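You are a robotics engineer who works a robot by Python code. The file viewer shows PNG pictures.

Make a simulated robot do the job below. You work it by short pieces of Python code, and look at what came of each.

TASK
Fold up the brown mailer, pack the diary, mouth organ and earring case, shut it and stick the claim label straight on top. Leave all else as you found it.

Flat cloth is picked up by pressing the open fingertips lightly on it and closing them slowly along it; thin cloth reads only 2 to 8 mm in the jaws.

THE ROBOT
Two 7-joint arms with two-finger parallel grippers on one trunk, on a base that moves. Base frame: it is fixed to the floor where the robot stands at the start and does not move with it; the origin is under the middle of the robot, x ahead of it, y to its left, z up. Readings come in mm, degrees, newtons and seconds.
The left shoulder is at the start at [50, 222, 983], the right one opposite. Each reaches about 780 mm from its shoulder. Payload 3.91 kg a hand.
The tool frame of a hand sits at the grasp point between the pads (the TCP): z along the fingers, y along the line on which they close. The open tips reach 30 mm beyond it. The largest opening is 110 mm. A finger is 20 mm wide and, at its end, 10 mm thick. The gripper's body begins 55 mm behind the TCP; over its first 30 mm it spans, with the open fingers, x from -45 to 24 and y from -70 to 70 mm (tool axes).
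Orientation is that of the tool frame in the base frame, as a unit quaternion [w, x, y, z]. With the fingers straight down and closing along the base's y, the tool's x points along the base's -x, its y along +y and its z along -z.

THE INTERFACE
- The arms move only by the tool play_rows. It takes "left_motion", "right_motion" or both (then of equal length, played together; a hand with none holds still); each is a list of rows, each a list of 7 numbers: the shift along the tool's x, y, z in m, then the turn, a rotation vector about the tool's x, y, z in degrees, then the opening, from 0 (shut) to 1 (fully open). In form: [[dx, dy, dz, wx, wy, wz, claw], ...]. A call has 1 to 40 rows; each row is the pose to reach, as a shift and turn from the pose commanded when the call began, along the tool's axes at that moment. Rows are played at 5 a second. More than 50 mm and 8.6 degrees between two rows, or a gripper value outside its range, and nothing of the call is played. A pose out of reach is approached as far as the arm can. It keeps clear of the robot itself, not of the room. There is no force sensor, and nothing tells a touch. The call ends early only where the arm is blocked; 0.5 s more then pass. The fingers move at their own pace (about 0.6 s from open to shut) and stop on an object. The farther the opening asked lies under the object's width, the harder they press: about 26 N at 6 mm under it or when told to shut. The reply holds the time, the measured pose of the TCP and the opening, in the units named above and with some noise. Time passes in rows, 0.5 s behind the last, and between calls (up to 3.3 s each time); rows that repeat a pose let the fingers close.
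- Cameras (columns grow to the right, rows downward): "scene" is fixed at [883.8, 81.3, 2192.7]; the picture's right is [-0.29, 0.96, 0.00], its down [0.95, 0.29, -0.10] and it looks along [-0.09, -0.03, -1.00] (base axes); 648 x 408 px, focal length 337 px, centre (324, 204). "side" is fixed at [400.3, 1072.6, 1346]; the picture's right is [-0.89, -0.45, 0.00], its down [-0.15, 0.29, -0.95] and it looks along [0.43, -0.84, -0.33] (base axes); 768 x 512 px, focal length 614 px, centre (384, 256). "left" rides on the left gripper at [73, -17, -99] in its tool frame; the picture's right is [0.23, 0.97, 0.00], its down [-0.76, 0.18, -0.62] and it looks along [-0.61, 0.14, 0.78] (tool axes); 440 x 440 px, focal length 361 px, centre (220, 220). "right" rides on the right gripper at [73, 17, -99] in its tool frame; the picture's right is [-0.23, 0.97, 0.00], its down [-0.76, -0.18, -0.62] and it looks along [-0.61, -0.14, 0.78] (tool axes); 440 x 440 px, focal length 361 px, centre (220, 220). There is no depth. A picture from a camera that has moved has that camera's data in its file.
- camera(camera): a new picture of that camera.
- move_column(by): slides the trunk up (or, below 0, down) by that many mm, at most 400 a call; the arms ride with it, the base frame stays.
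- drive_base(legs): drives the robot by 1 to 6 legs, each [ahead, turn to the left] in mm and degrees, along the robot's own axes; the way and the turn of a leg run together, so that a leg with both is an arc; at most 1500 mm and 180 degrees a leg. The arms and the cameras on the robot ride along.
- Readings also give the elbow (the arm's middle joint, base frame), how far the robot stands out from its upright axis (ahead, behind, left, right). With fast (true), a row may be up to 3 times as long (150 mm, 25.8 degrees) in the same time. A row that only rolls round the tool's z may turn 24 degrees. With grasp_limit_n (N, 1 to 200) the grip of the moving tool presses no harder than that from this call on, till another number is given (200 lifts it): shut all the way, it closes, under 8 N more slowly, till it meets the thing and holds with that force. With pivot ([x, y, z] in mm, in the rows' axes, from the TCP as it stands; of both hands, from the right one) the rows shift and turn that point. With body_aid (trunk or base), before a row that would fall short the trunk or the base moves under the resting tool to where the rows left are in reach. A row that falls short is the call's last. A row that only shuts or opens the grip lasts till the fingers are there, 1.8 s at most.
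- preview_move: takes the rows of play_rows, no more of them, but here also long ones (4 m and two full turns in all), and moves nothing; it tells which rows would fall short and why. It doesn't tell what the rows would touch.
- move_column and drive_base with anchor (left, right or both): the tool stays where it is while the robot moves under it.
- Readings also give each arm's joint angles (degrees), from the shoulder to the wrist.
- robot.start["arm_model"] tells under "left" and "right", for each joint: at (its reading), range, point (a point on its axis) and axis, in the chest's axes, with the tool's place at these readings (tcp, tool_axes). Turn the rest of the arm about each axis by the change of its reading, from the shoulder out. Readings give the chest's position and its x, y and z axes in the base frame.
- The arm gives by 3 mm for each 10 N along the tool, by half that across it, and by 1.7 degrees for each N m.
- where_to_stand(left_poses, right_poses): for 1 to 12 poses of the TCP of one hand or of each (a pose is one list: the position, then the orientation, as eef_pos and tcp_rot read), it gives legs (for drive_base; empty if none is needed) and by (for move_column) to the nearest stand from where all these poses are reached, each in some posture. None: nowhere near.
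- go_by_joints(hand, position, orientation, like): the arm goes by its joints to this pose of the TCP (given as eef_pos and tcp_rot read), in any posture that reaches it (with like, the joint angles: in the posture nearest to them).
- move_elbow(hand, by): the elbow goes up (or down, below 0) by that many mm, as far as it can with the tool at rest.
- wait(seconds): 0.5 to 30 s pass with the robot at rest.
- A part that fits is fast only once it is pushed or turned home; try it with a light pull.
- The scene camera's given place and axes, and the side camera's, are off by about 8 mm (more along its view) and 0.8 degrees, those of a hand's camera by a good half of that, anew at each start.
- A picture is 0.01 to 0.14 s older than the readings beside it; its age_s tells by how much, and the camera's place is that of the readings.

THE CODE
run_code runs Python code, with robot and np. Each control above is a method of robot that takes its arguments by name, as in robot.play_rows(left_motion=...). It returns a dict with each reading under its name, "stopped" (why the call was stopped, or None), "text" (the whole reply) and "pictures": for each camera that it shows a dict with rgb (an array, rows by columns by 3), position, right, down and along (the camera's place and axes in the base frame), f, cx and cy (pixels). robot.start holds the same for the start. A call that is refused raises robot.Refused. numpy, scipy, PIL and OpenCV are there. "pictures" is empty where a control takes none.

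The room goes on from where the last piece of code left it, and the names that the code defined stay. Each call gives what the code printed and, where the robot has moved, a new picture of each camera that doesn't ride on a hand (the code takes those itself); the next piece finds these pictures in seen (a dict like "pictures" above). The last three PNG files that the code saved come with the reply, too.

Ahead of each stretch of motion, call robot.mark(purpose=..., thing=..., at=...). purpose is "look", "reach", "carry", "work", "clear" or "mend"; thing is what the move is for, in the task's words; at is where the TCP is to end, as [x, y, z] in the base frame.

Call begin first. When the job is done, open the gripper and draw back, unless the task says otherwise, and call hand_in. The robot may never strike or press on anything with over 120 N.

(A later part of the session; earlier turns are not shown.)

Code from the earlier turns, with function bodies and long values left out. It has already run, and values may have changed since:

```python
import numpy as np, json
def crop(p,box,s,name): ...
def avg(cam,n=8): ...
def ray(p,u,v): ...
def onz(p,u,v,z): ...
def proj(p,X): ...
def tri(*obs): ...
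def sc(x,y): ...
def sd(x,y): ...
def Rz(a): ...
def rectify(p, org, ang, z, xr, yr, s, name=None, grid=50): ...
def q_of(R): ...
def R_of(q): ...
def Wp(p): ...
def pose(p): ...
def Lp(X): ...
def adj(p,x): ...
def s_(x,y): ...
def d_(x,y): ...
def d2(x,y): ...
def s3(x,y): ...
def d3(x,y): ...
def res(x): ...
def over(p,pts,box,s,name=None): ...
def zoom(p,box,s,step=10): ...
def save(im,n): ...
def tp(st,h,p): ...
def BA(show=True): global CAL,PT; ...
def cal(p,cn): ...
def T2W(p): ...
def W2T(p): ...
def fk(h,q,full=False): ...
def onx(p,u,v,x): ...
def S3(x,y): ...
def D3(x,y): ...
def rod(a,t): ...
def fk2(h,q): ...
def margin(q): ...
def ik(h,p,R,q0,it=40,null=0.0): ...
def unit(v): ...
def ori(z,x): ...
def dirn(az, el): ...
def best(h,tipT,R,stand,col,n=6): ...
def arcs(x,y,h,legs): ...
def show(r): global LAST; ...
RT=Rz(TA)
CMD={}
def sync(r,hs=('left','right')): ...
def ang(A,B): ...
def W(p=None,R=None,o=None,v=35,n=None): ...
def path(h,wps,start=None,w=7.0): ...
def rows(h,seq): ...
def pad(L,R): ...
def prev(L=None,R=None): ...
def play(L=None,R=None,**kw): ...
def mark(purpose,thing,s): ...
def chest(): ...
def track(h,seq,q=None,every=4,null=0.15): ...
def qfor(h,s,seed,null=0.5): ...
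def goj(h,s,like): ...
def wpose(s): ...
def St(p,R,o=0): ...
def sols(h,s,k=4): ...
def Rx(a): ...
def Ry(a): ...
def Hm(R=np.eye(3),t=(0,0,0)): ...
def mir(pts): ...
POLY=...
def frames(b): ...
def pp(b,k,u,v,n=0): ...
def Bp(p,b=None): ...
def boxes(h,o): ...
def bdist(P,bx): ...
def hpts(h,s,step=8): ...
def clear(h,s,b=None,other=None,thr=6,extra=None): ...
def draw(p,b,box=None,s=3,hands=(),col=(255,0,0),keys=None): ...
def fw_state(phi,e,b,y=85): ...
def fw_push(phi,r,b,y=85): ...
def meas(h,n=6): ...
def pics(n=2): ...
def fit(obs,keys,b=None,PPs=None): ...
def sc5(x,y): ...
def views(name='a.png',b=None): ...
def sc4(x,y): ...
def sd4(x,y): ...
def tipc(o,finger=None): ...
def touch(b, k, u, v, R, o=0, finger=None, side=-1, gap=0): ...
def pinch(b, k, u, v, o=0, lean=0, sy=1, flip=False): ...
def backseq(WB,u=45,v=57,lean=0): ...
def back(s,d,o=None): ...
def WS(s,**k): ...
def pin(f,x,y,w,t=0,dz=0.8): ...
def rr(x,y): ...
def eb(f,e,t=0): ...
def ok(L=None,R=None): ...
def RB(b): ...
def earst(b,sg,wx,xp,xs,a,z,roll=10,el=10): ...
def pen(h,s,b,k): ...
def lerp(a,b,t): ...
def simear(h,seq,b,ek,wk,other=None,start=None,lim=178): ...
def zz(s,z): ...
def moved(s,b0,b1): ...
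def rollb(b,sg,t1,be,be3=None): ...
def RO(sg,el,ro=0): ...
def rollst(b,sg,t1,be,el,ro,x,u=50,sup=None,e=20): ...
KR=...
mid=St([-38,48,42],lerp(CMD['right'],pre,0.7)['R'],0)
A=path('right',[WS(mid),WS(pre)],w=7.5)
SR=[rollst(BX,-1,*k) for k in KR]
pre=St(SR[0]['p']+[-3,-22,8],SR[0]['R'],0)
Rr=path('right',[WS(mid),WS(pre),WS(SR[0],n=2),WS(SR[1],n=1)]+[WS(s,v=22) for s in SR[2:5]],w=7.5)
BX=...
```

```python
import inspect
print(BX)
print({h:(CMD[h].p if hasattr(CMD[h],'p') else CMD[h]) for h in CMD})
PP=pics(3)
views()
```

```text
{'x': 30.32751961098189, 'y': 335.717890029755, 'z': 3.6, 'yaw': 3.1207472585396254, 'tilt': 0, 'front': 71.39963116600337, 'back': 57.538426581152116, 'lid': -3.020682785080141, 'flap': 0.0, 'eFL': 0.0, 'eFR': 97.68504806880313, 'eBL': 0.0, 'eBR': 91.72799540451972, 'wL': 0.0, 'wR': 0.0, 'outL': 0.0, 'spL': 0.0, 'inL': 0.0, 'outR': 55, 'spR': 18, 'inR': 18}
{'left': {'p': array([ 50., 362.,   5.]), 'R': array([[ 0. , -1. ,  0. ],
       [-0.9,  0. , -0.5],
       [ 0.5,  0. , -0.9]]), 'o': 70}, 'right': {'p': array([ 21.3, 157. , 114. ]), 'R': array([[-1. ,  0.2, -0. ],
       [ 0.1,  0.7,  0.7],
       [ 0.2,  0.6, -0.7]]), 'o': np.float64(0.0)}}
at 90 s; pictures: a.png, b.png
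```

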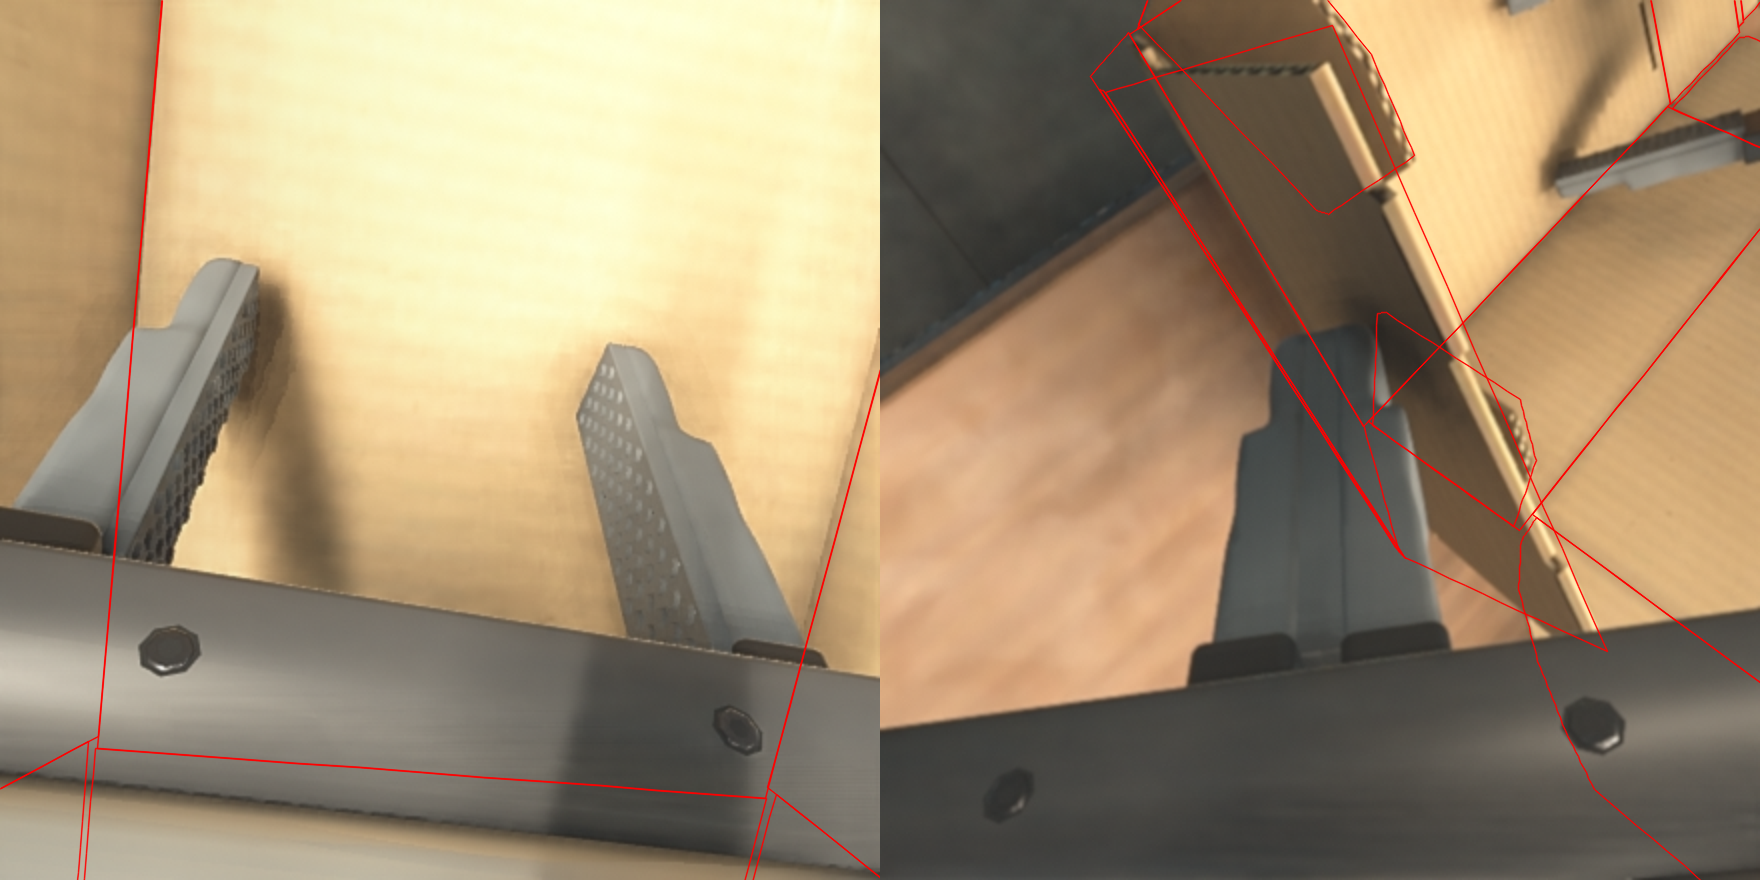

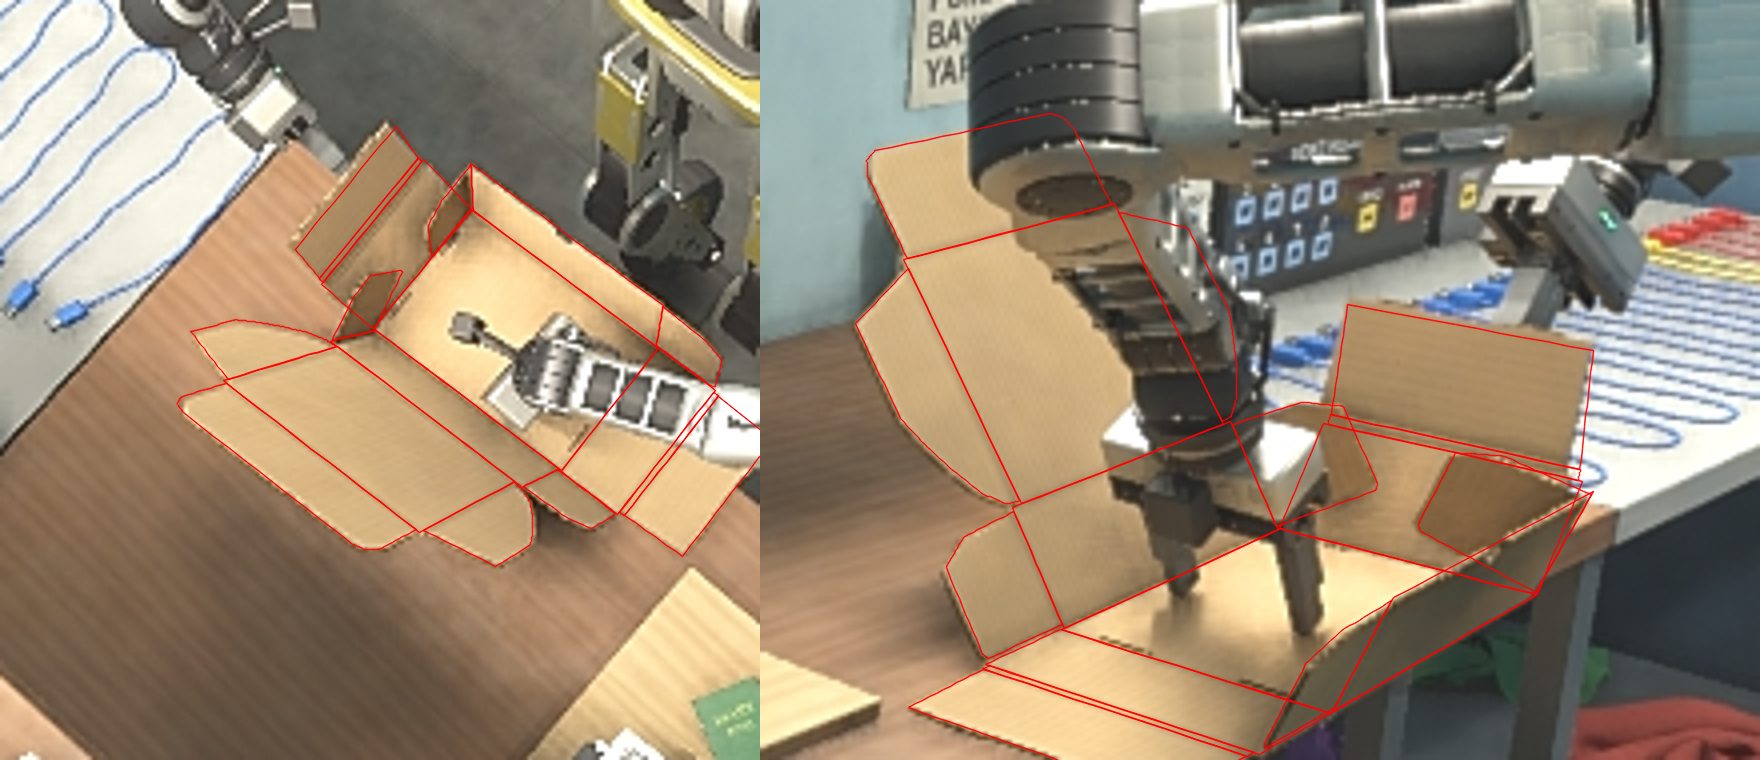

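```python
print(POLY['inR'],POLY['outR'],POLY['spR'],POLY['eBR'],POLY['eFR'],POLY['wR'],POLY['flap'])
obs=[('right','inR',73.5,-79,*rr(1328,66)),('right','inR',0,-79,*rr(1157,72)),('side','inR',73.5,79,*sd4(1346,298)),('side','inR',73.5,-79,*sd4(1593,345))]
bb=fit(obs,['outR','spR','inR'],dict(BX,outR=63,spR=10,inR=10))
save(np.hstack([draw(PP['right'],bb,(80,0,380,330),3),draw(PP['right'],None,(80,0,380,330),3)]),'a.png')
```

```text
[(0, 79), (73.5, 76.5), (73.5, -76.5), (0, -79)] [(0, 82.5), (75, 82.5), (75, -82.5), (0, -82.5)] [(0, 79.5), (6.5, 79.5), (6.5, -79.5), (0, -79.5)] [(0, 2.5), (74, 2.5), (77, 6), (77, 58), (52, 70), (0, 73)] [(0, -2.5), (74, -2.5), (77, -6), (77, -58), (52, -70), (0, -73)] [(0, 2), (12, 3), (28, 13), (45, 33), (58, 53), (67, 70), (67, 130), (0, 153)] [(0, 111), (55, 111), (65, 105), (69.5, 94), (69.5, -94), (65, -105), (55, -111), (0, -111)]
{'outR': 64.1, 'spR': 0.2, 'inR': 12.9} res [ -7.5 -11.3  -1.1  -3.    1.1  -0.5   2.7  -0.6]
at 90 s; pictures: a.png
```

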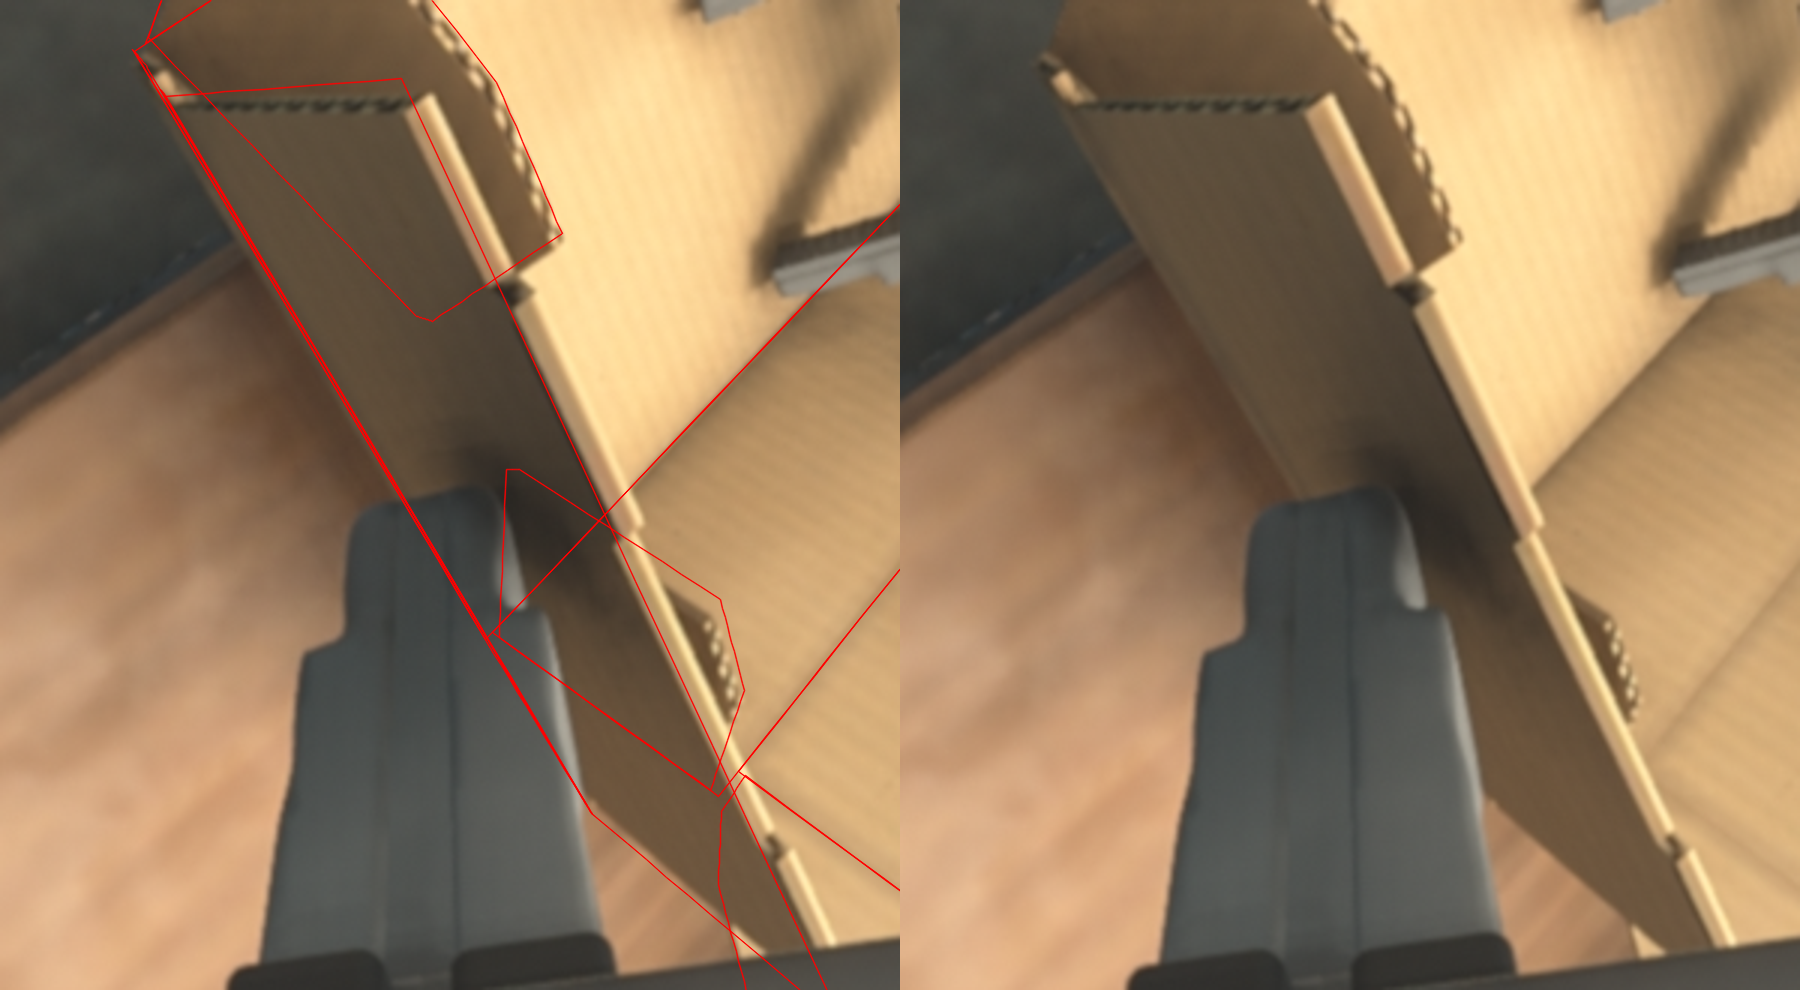

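```python
KK=[(72,24,48,0,0,47,14),(84,36,52,0,0,50,0),(89,47,62,0,0,50,0)]
ss=[rollst(BX,-1,*k) for k in KK]
for k,s in zip(KK,ss): print(k,s['p'],s['o'],clear('right',s,rollb(BX,-1,k[0],k[1]),CMD['left'],thr=4))
Rw=path('right',[WS(s,v=16) for s in ss],w=5)
print(len(Rw),ok(None,Rw))
for s in Rw: print(s['p'],round(s['o']))
```

```text
(72, 24, 48, 0, 0, 47, 14) [ 38.4 186.8 103.2] 52.5 tip+/inR:1
(84, 36, 52, 0, 0, 50, 0) [ 36.4 224.6  85.4] 58.0 tip-/outR:1 tip+/inR:1
(89, 47, 62, 0, 0, 50, 0) [ 35.9 233.8  67.1] 59.5 tip-/outR:1 tip+/inR:2
preview 8 rows: every row is in reach
8 True
[ 29.7 166.1 111.2] 18
[ 36.  176.1 107.5] 35
[ 38.4 186.8 103.2] 52
[ 38.  200.1  98.3] 54
[ 37.1 214.4  92.3] 56
[ 36.4 224.6  85.4] 58
[ 36.1 230.5  77.1] 59
[ 35.9 233.8  67.1] 60
at 90 s; pictures: scene, side
```

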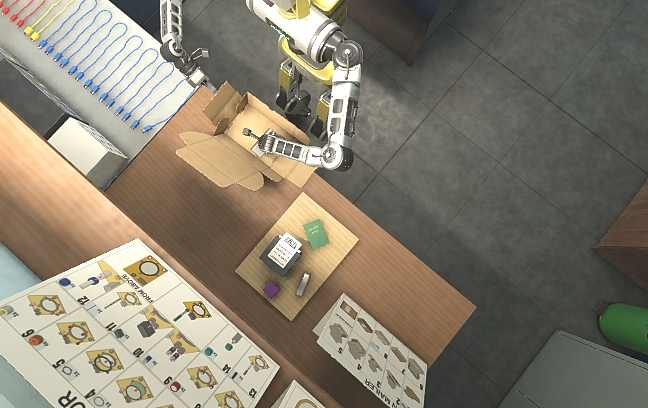

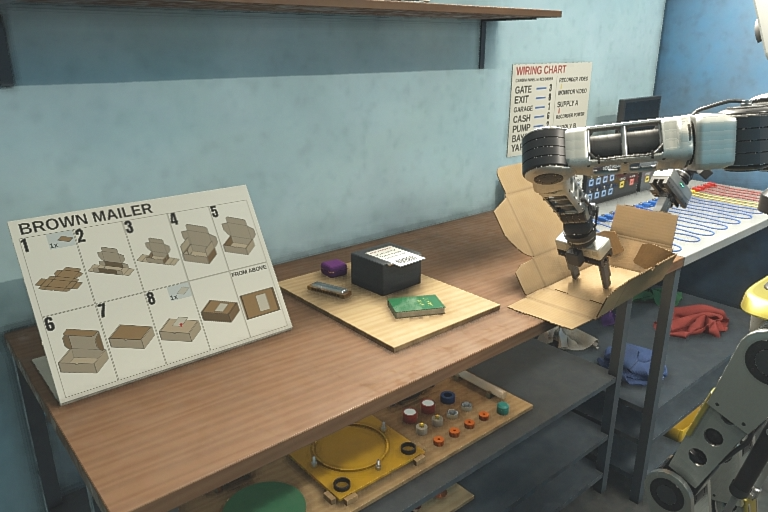

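```python
mark('work','brown mailer: right side wall',ss[-1])
LAST=play(None,Rw)
BX=rollb(BX,-1,89,47)
PP=pics(3);views()
```

```text
TEXT ["right joints allow a turn about the tool's z of: [320.0, -40.0]"]
left tipT [ 50.2 361.8   9.6] z [0.0, -0.47, -0.88] x [0.0, -0.88, 0.47] open 69.8 q [83, 37, -118, 106, -93, 34, -25]
right tipT [ 36.6 233.2  71.7] z [-0.02, 0.48, -0.88] x [-1.0, -0.06, -0.01] open 60.5 q [46, 47, -63, 115, -103, 71, -125]
t 92.0 stopped None chest [-331.4  313.1  391.2] [210.1, -230.8, -22.4] [-450.0, 32.0] [436.0, 293.0, 456.0, 495.0]
 err right [ 0.7 -0.6  4.6] 1.0
at 93 s; pictures: scene, side, a.png, b.png
```

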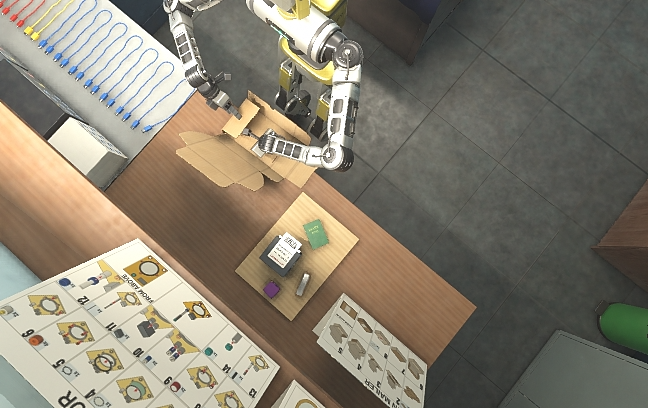

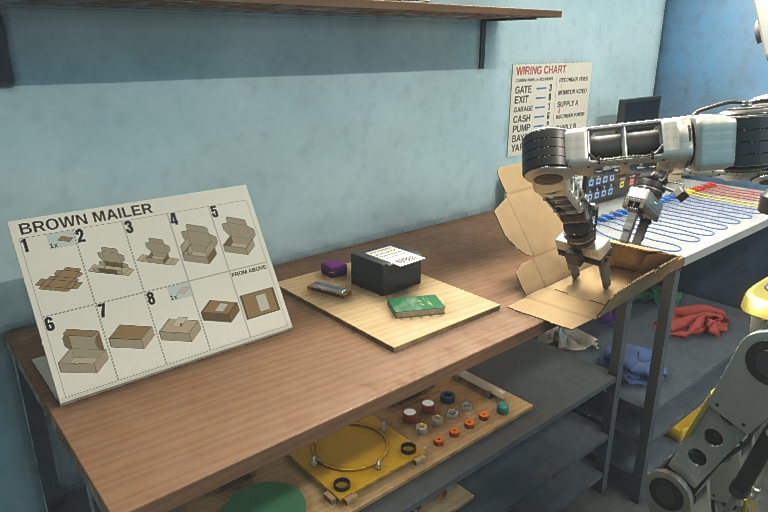

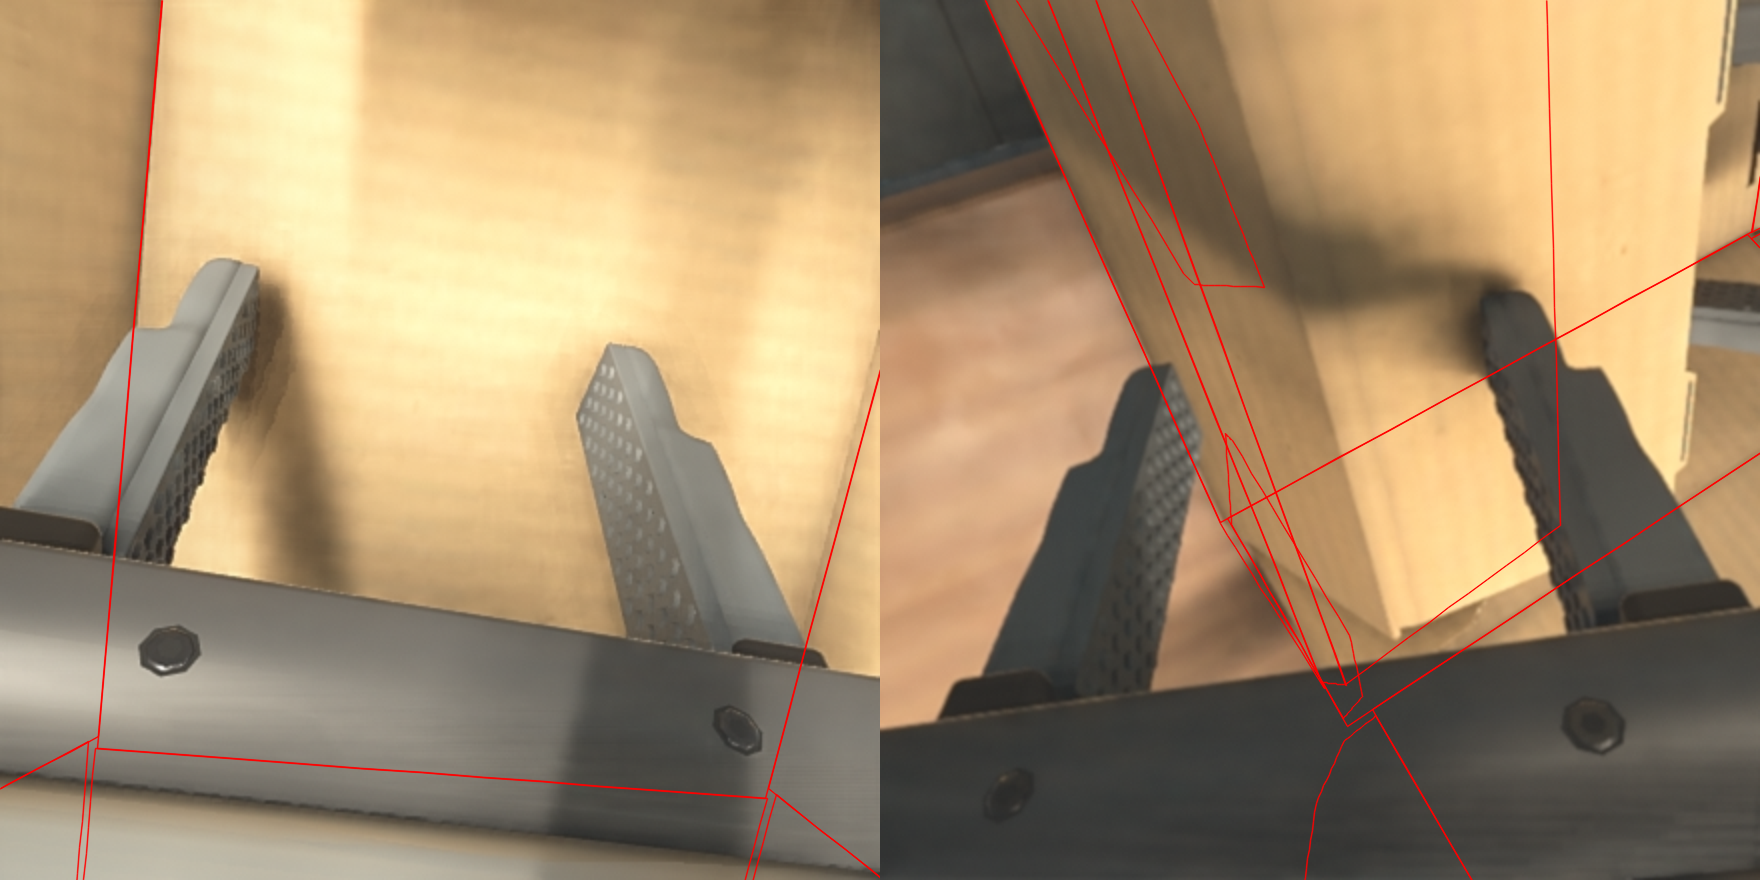

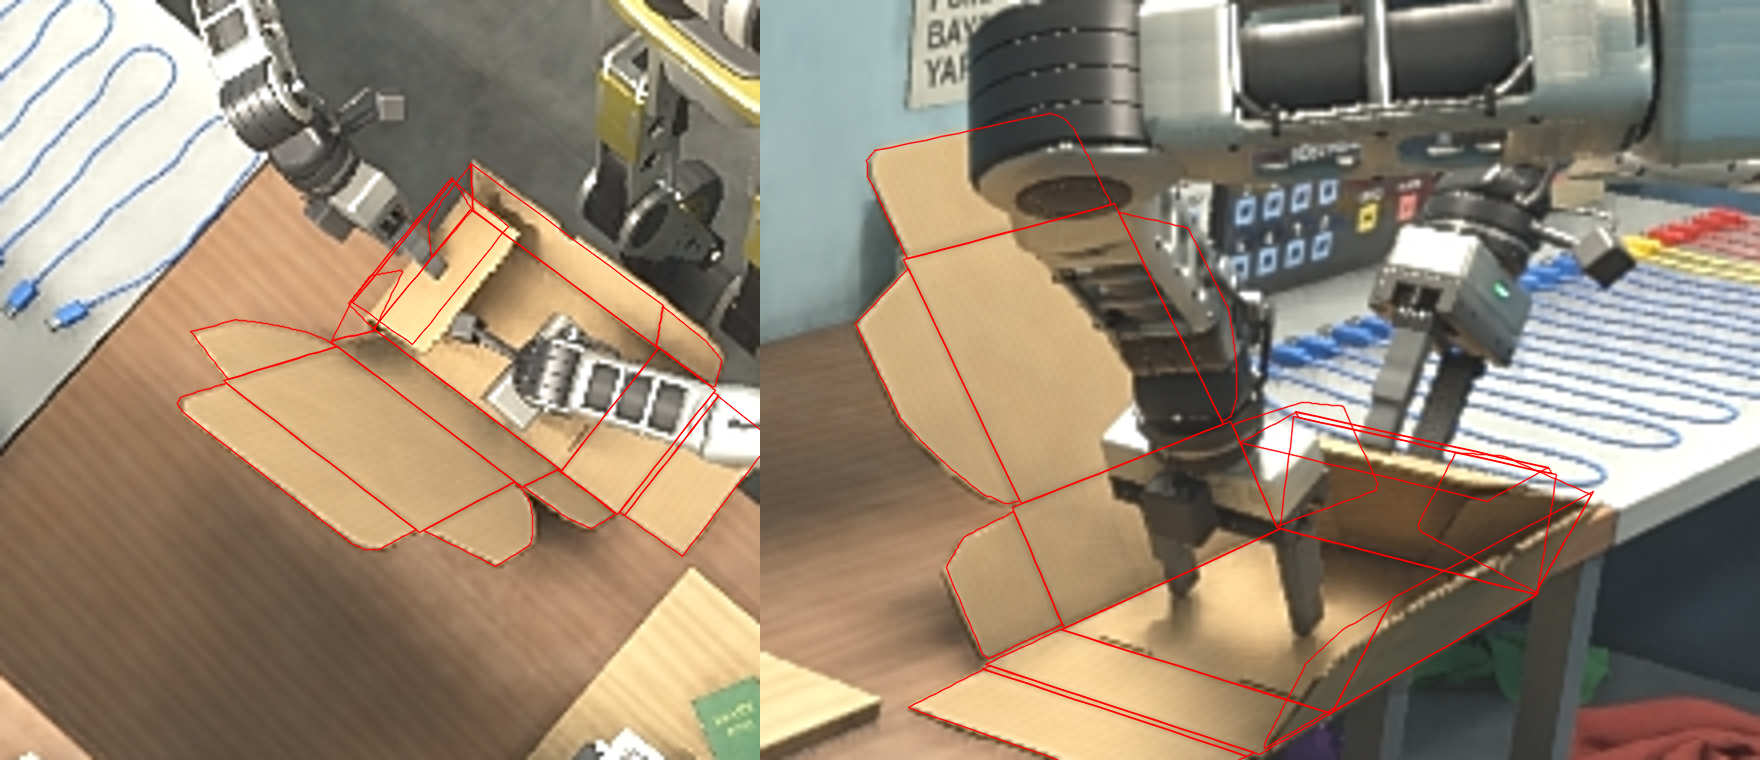

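```python
PP=pics(6)
a=draw(PP['scene'],None,(200,80,280,150),11);b=draw(PP['side'],None,(590,220,690,290),11)
save(a,'a.png');save(b,'b.png');save(draw(PP['right'],None,(120,0,440,360),3),'c.png')
```

```text
at 93 s; pictures: a.png, b.png, c.png
```

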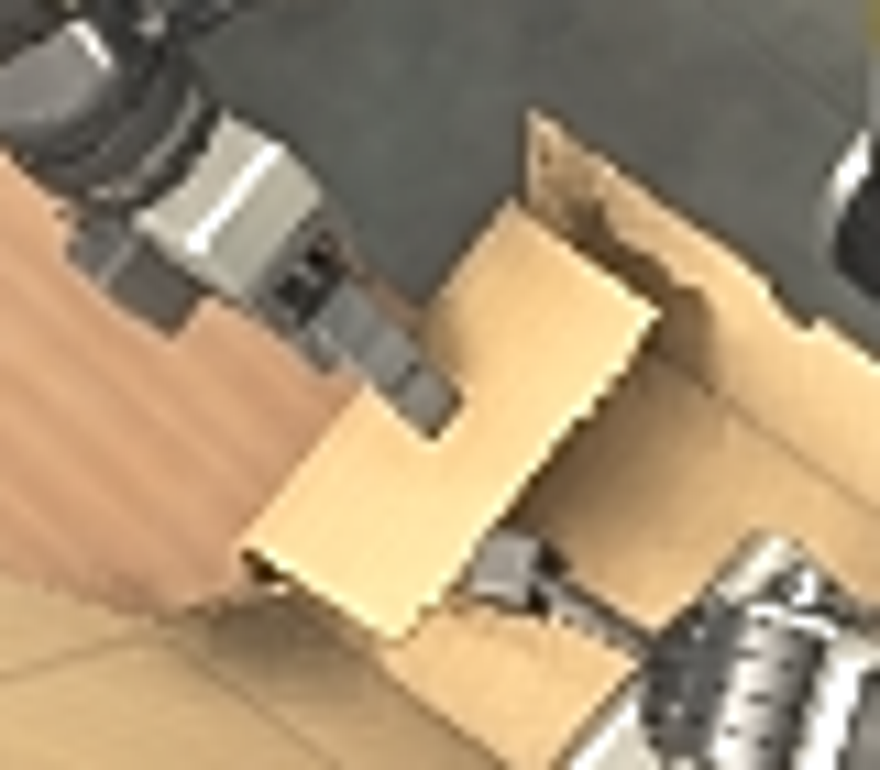

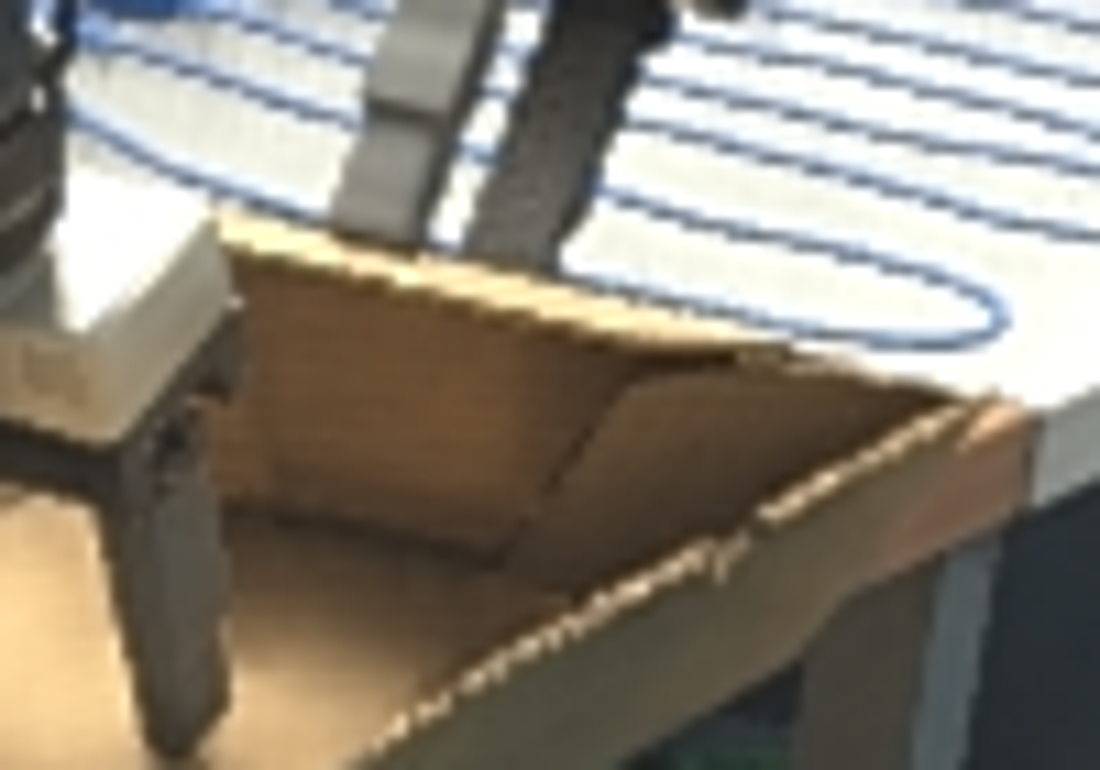

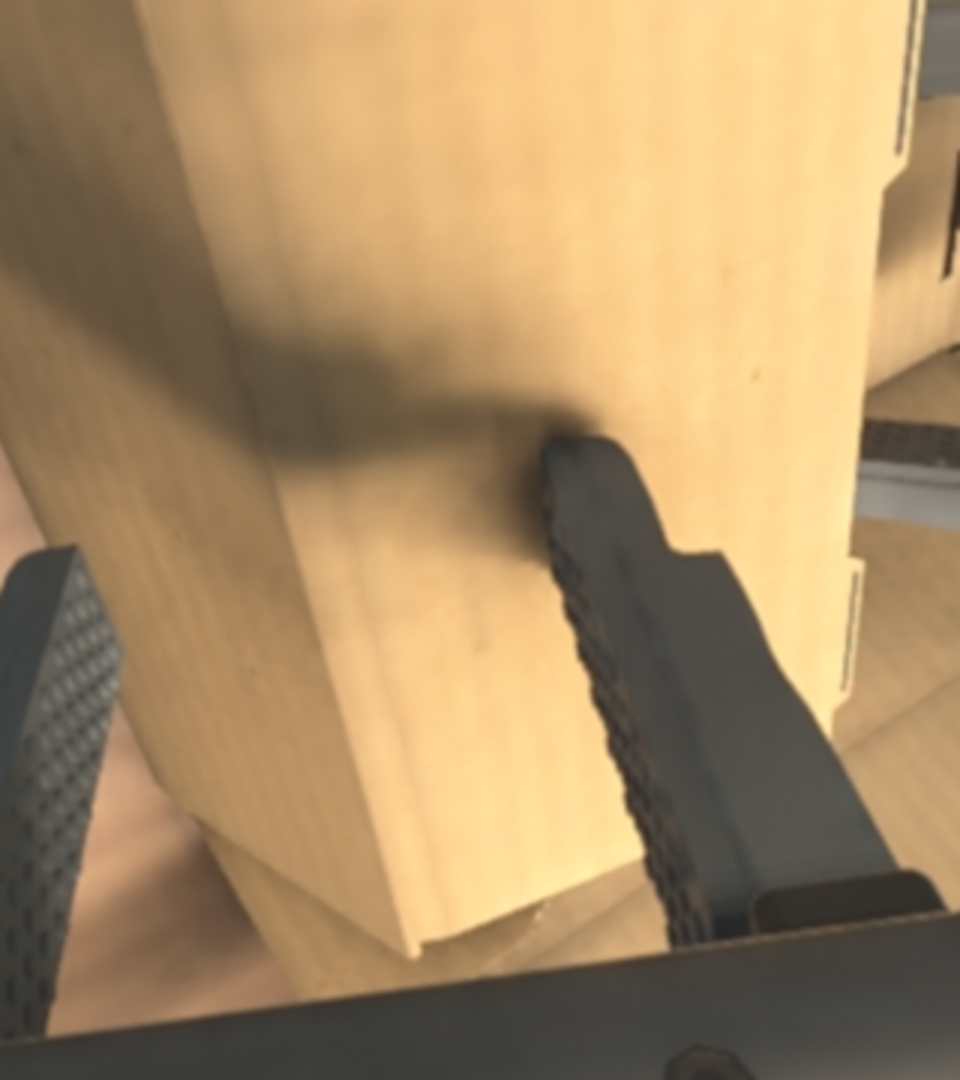

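```python
sA=lambda x,y:(200+x/11,80+y/11);sB=lambda x,y:(590+x/11,220+y/11);sC=lambda x,y:(120+x/3,y/3)
obs=[('right','outR',75,82.5,*sC(415,955)),('right','inR',76,27,*sC(862,562)),('right','inR',76,60.5,*sC(850,698)),('right','inR',76,-27,*sC(905,165)),
('scene','inR',73.5,-76.5,*sA(660,312)),('scene','inR',73.5,76.5,*sA(398,642)),('scene','outR',75,-82.5,*sA(512,200)),('scene','outR',75,82.5,*sA(243,548))]
bb=fit(obs,['outR','spR','inR'],dict(BX,outR=105,spR=60,inR=10))
bb=fit([('side','eFR',77,-58,*sB(640,378)),('side','eFR',77,-6,*sB(505,570)),('scene','front',75,123.5,*sA(530,108))],['eFR','front'],bb)
save(draw(PP['scene'],bb,(200,80,280,150),11),'a.png');save(draw(PP['side'],bb,(590,220,690,290),11),'b.png');save(draw(PP['right'],dict(bb,eBR=125),(120,0,440,360),3),'c.png')
```

```text
{'outR': 106.9, 'spR': 57.9, 'inR': -0.2} res [-0.7 -1.8  0.2 -3.1 -1.2  2.1  0.3  2.6  0.6 -0.2  0.2 -0.1  1.3 -0.1 -0.1 -0.1]
{'eFR': 142.5, 'front': 66.9} res [-0.3 -0.   0.6 -0.2  0.4  0.4]
at 93 s; pictures: a.png, b.png, c.png
```

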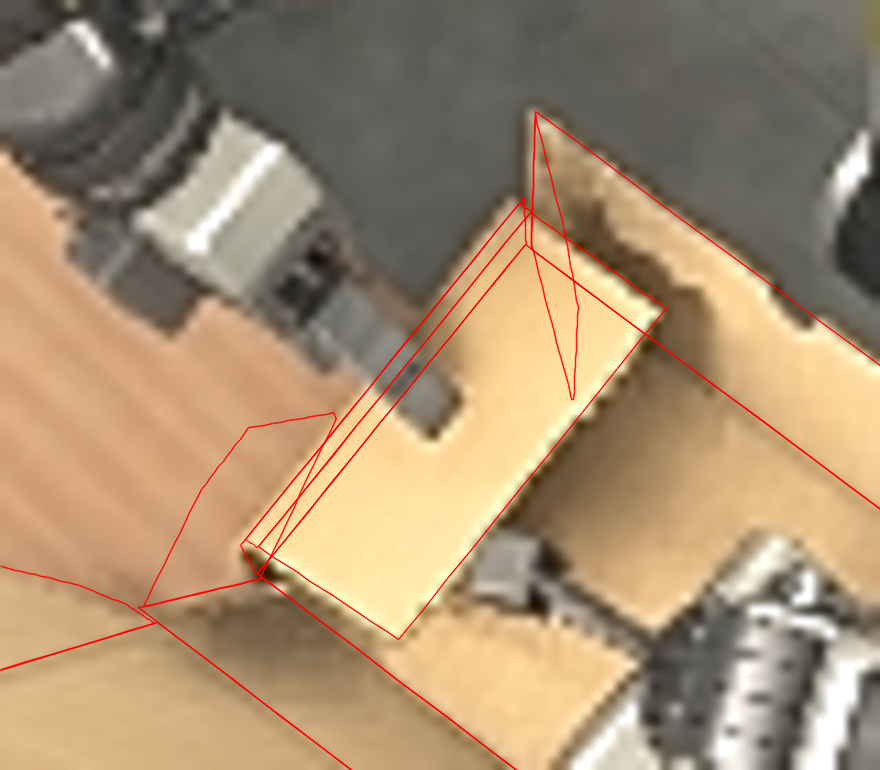

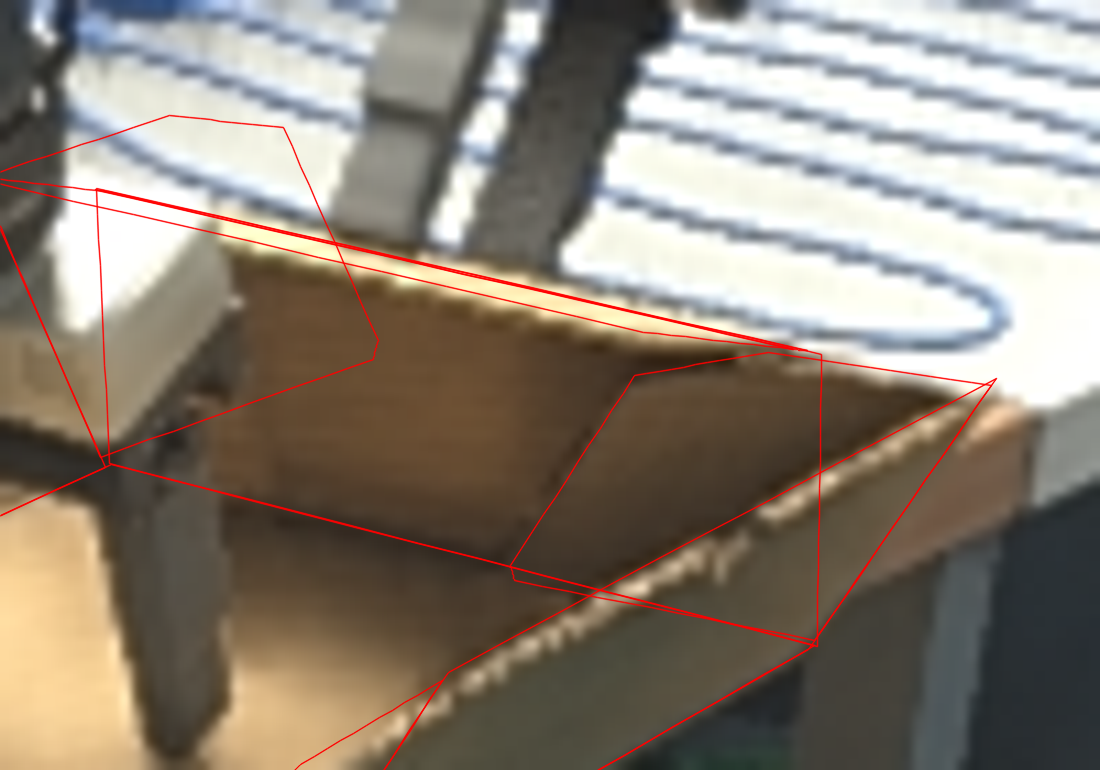

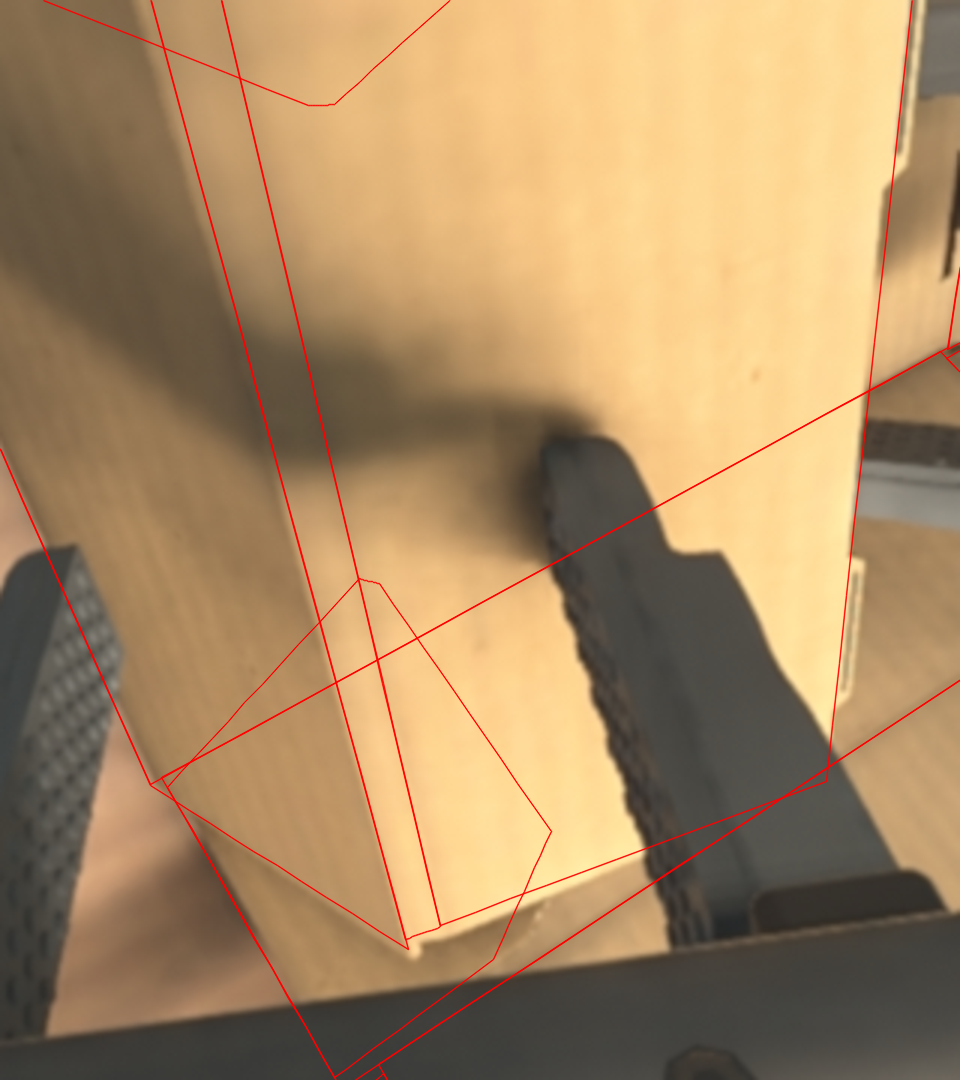

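```python
BX=dict(bb,eBR=138)
def meas(h,r=None):
    r=r or LAST;Rm=RT.T@R_of(r[h+'_tcp_rot']);return St(W2T(r[h+'_eef_pos'])+30*Rm[:,2],Rm,CMD[h]['o'])
m=meas('right')
M=frames(BX)['inR'];C=tipc(60.5,1)@m['R'].T+m['p'];print(((C-M[:3,3])@M[:3,:3]).round(1))
def roll2(b,sg,t1,sp,inn,el,x,u,sup=0.5,ro=0,gap=0):
    S='L' if sg>0 else 'R';bb=rollb(b,sg,t1,sp,inn);R=RB(b)@RO(sg,el,ro);fi=-sg;v=-sg*x;M=frames(bb)['out'+S]
    for o in np.arange(110,-1,-0.5):
        s=touch(bb,'in'+S,u,v,R,o,fi,gap=gap);Q=s['p']+R@[0,-fi*o/2,0]
        if -(Q-M[:3,3])@M[:3,2]<=1.1+sup: break
    return s
s1=roll2(BX,-1,89,84,0,62,0,33,1,gap=-2);print(s1['p'],s1['o'],clear('right',s1,rollb(BX,-1,89,84,0),CMD['left'],thr=4))
for s in (CMD['right'],s1): print([ (s['p']+s['R']@[0,f*s['o']/2,0]).round(1) for f in (1,-1)])
```

```text
[[ 23.7  10.6  -3.7]
 [ 30.2  10.5  -4.8]
 [ 31.4  10.5  -8.1]
 [ 29.8  10.5 -17. ]
 [ 23.7  -9.4  -3.6]
 [ 30.1  -9.5  -4.7]
 [ 31.3  -9.5  -8. ]
 [ 29.7  -9.5 -16.9]]
[ 36.3 225.6  71.4] 43.0 tip-/outR:3 tip+/inR:-1
[array([ 34.5, 260. ,  81.1]), array([ 37.3, 207.5,  53.2])]
[array([ 35.3, 244.5,  81.5]), array([ 37.4, 206.6,  61.3])]
at 93 s; pictures: none, as the robot has not moved
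```

```python
s1=roll2(BX,-1,89,86,0,62,0,26,1,gap=-0.5);print(s1['p'],s1['o'],[(s1['p']+s1['R']@[0,f*s1['o']/2,0]).round(1) for f in (1,-1)])
Rw=path('right',[WS(s1,n=4)])
if ok(None,Rw):
    mark('mend','brown mailer: right side wall',s1)
    LAST=play(None,Rw)
BX=rollb(BX,-1,89,86,0)
PP=pics(3);views()
```

```text
[ 36.5 221.9  72.8] 35.5 [array([ 35.7, 237.6,  81.1]), array([ 37.4, 206.3,  64.4])]
preview 4 rows: every row is in reach
TEXT ["right joints allow a turn about the tool's z of: [320.0, -40.0]"]
left tipT [ 50.2 361.8   9.6] z [0.0, -0.47, -0.88] x [0.0, -0.88, 0.47] open 69.8 q [83, 37, -118, 106, -93, 34, -25]
right tipT [ 37.5 222.   76.1] z [-0.03, 0.48, -0.88] x [-1.0, -0.06, -0.0] open 36.2 q [47, 49, -62, 115, -101, 71, -127]
t 94.4 stopped None chest [-331.3  313.   391.1] [210.1, -230.8, -22.4] [-450.0, 32.0] [436.0, 293.0, 456.0, 503.0]
 err right [0.9 0.1 3.3] 0.8
at 94 s; pictures: scene, side, a.png, b.png
```

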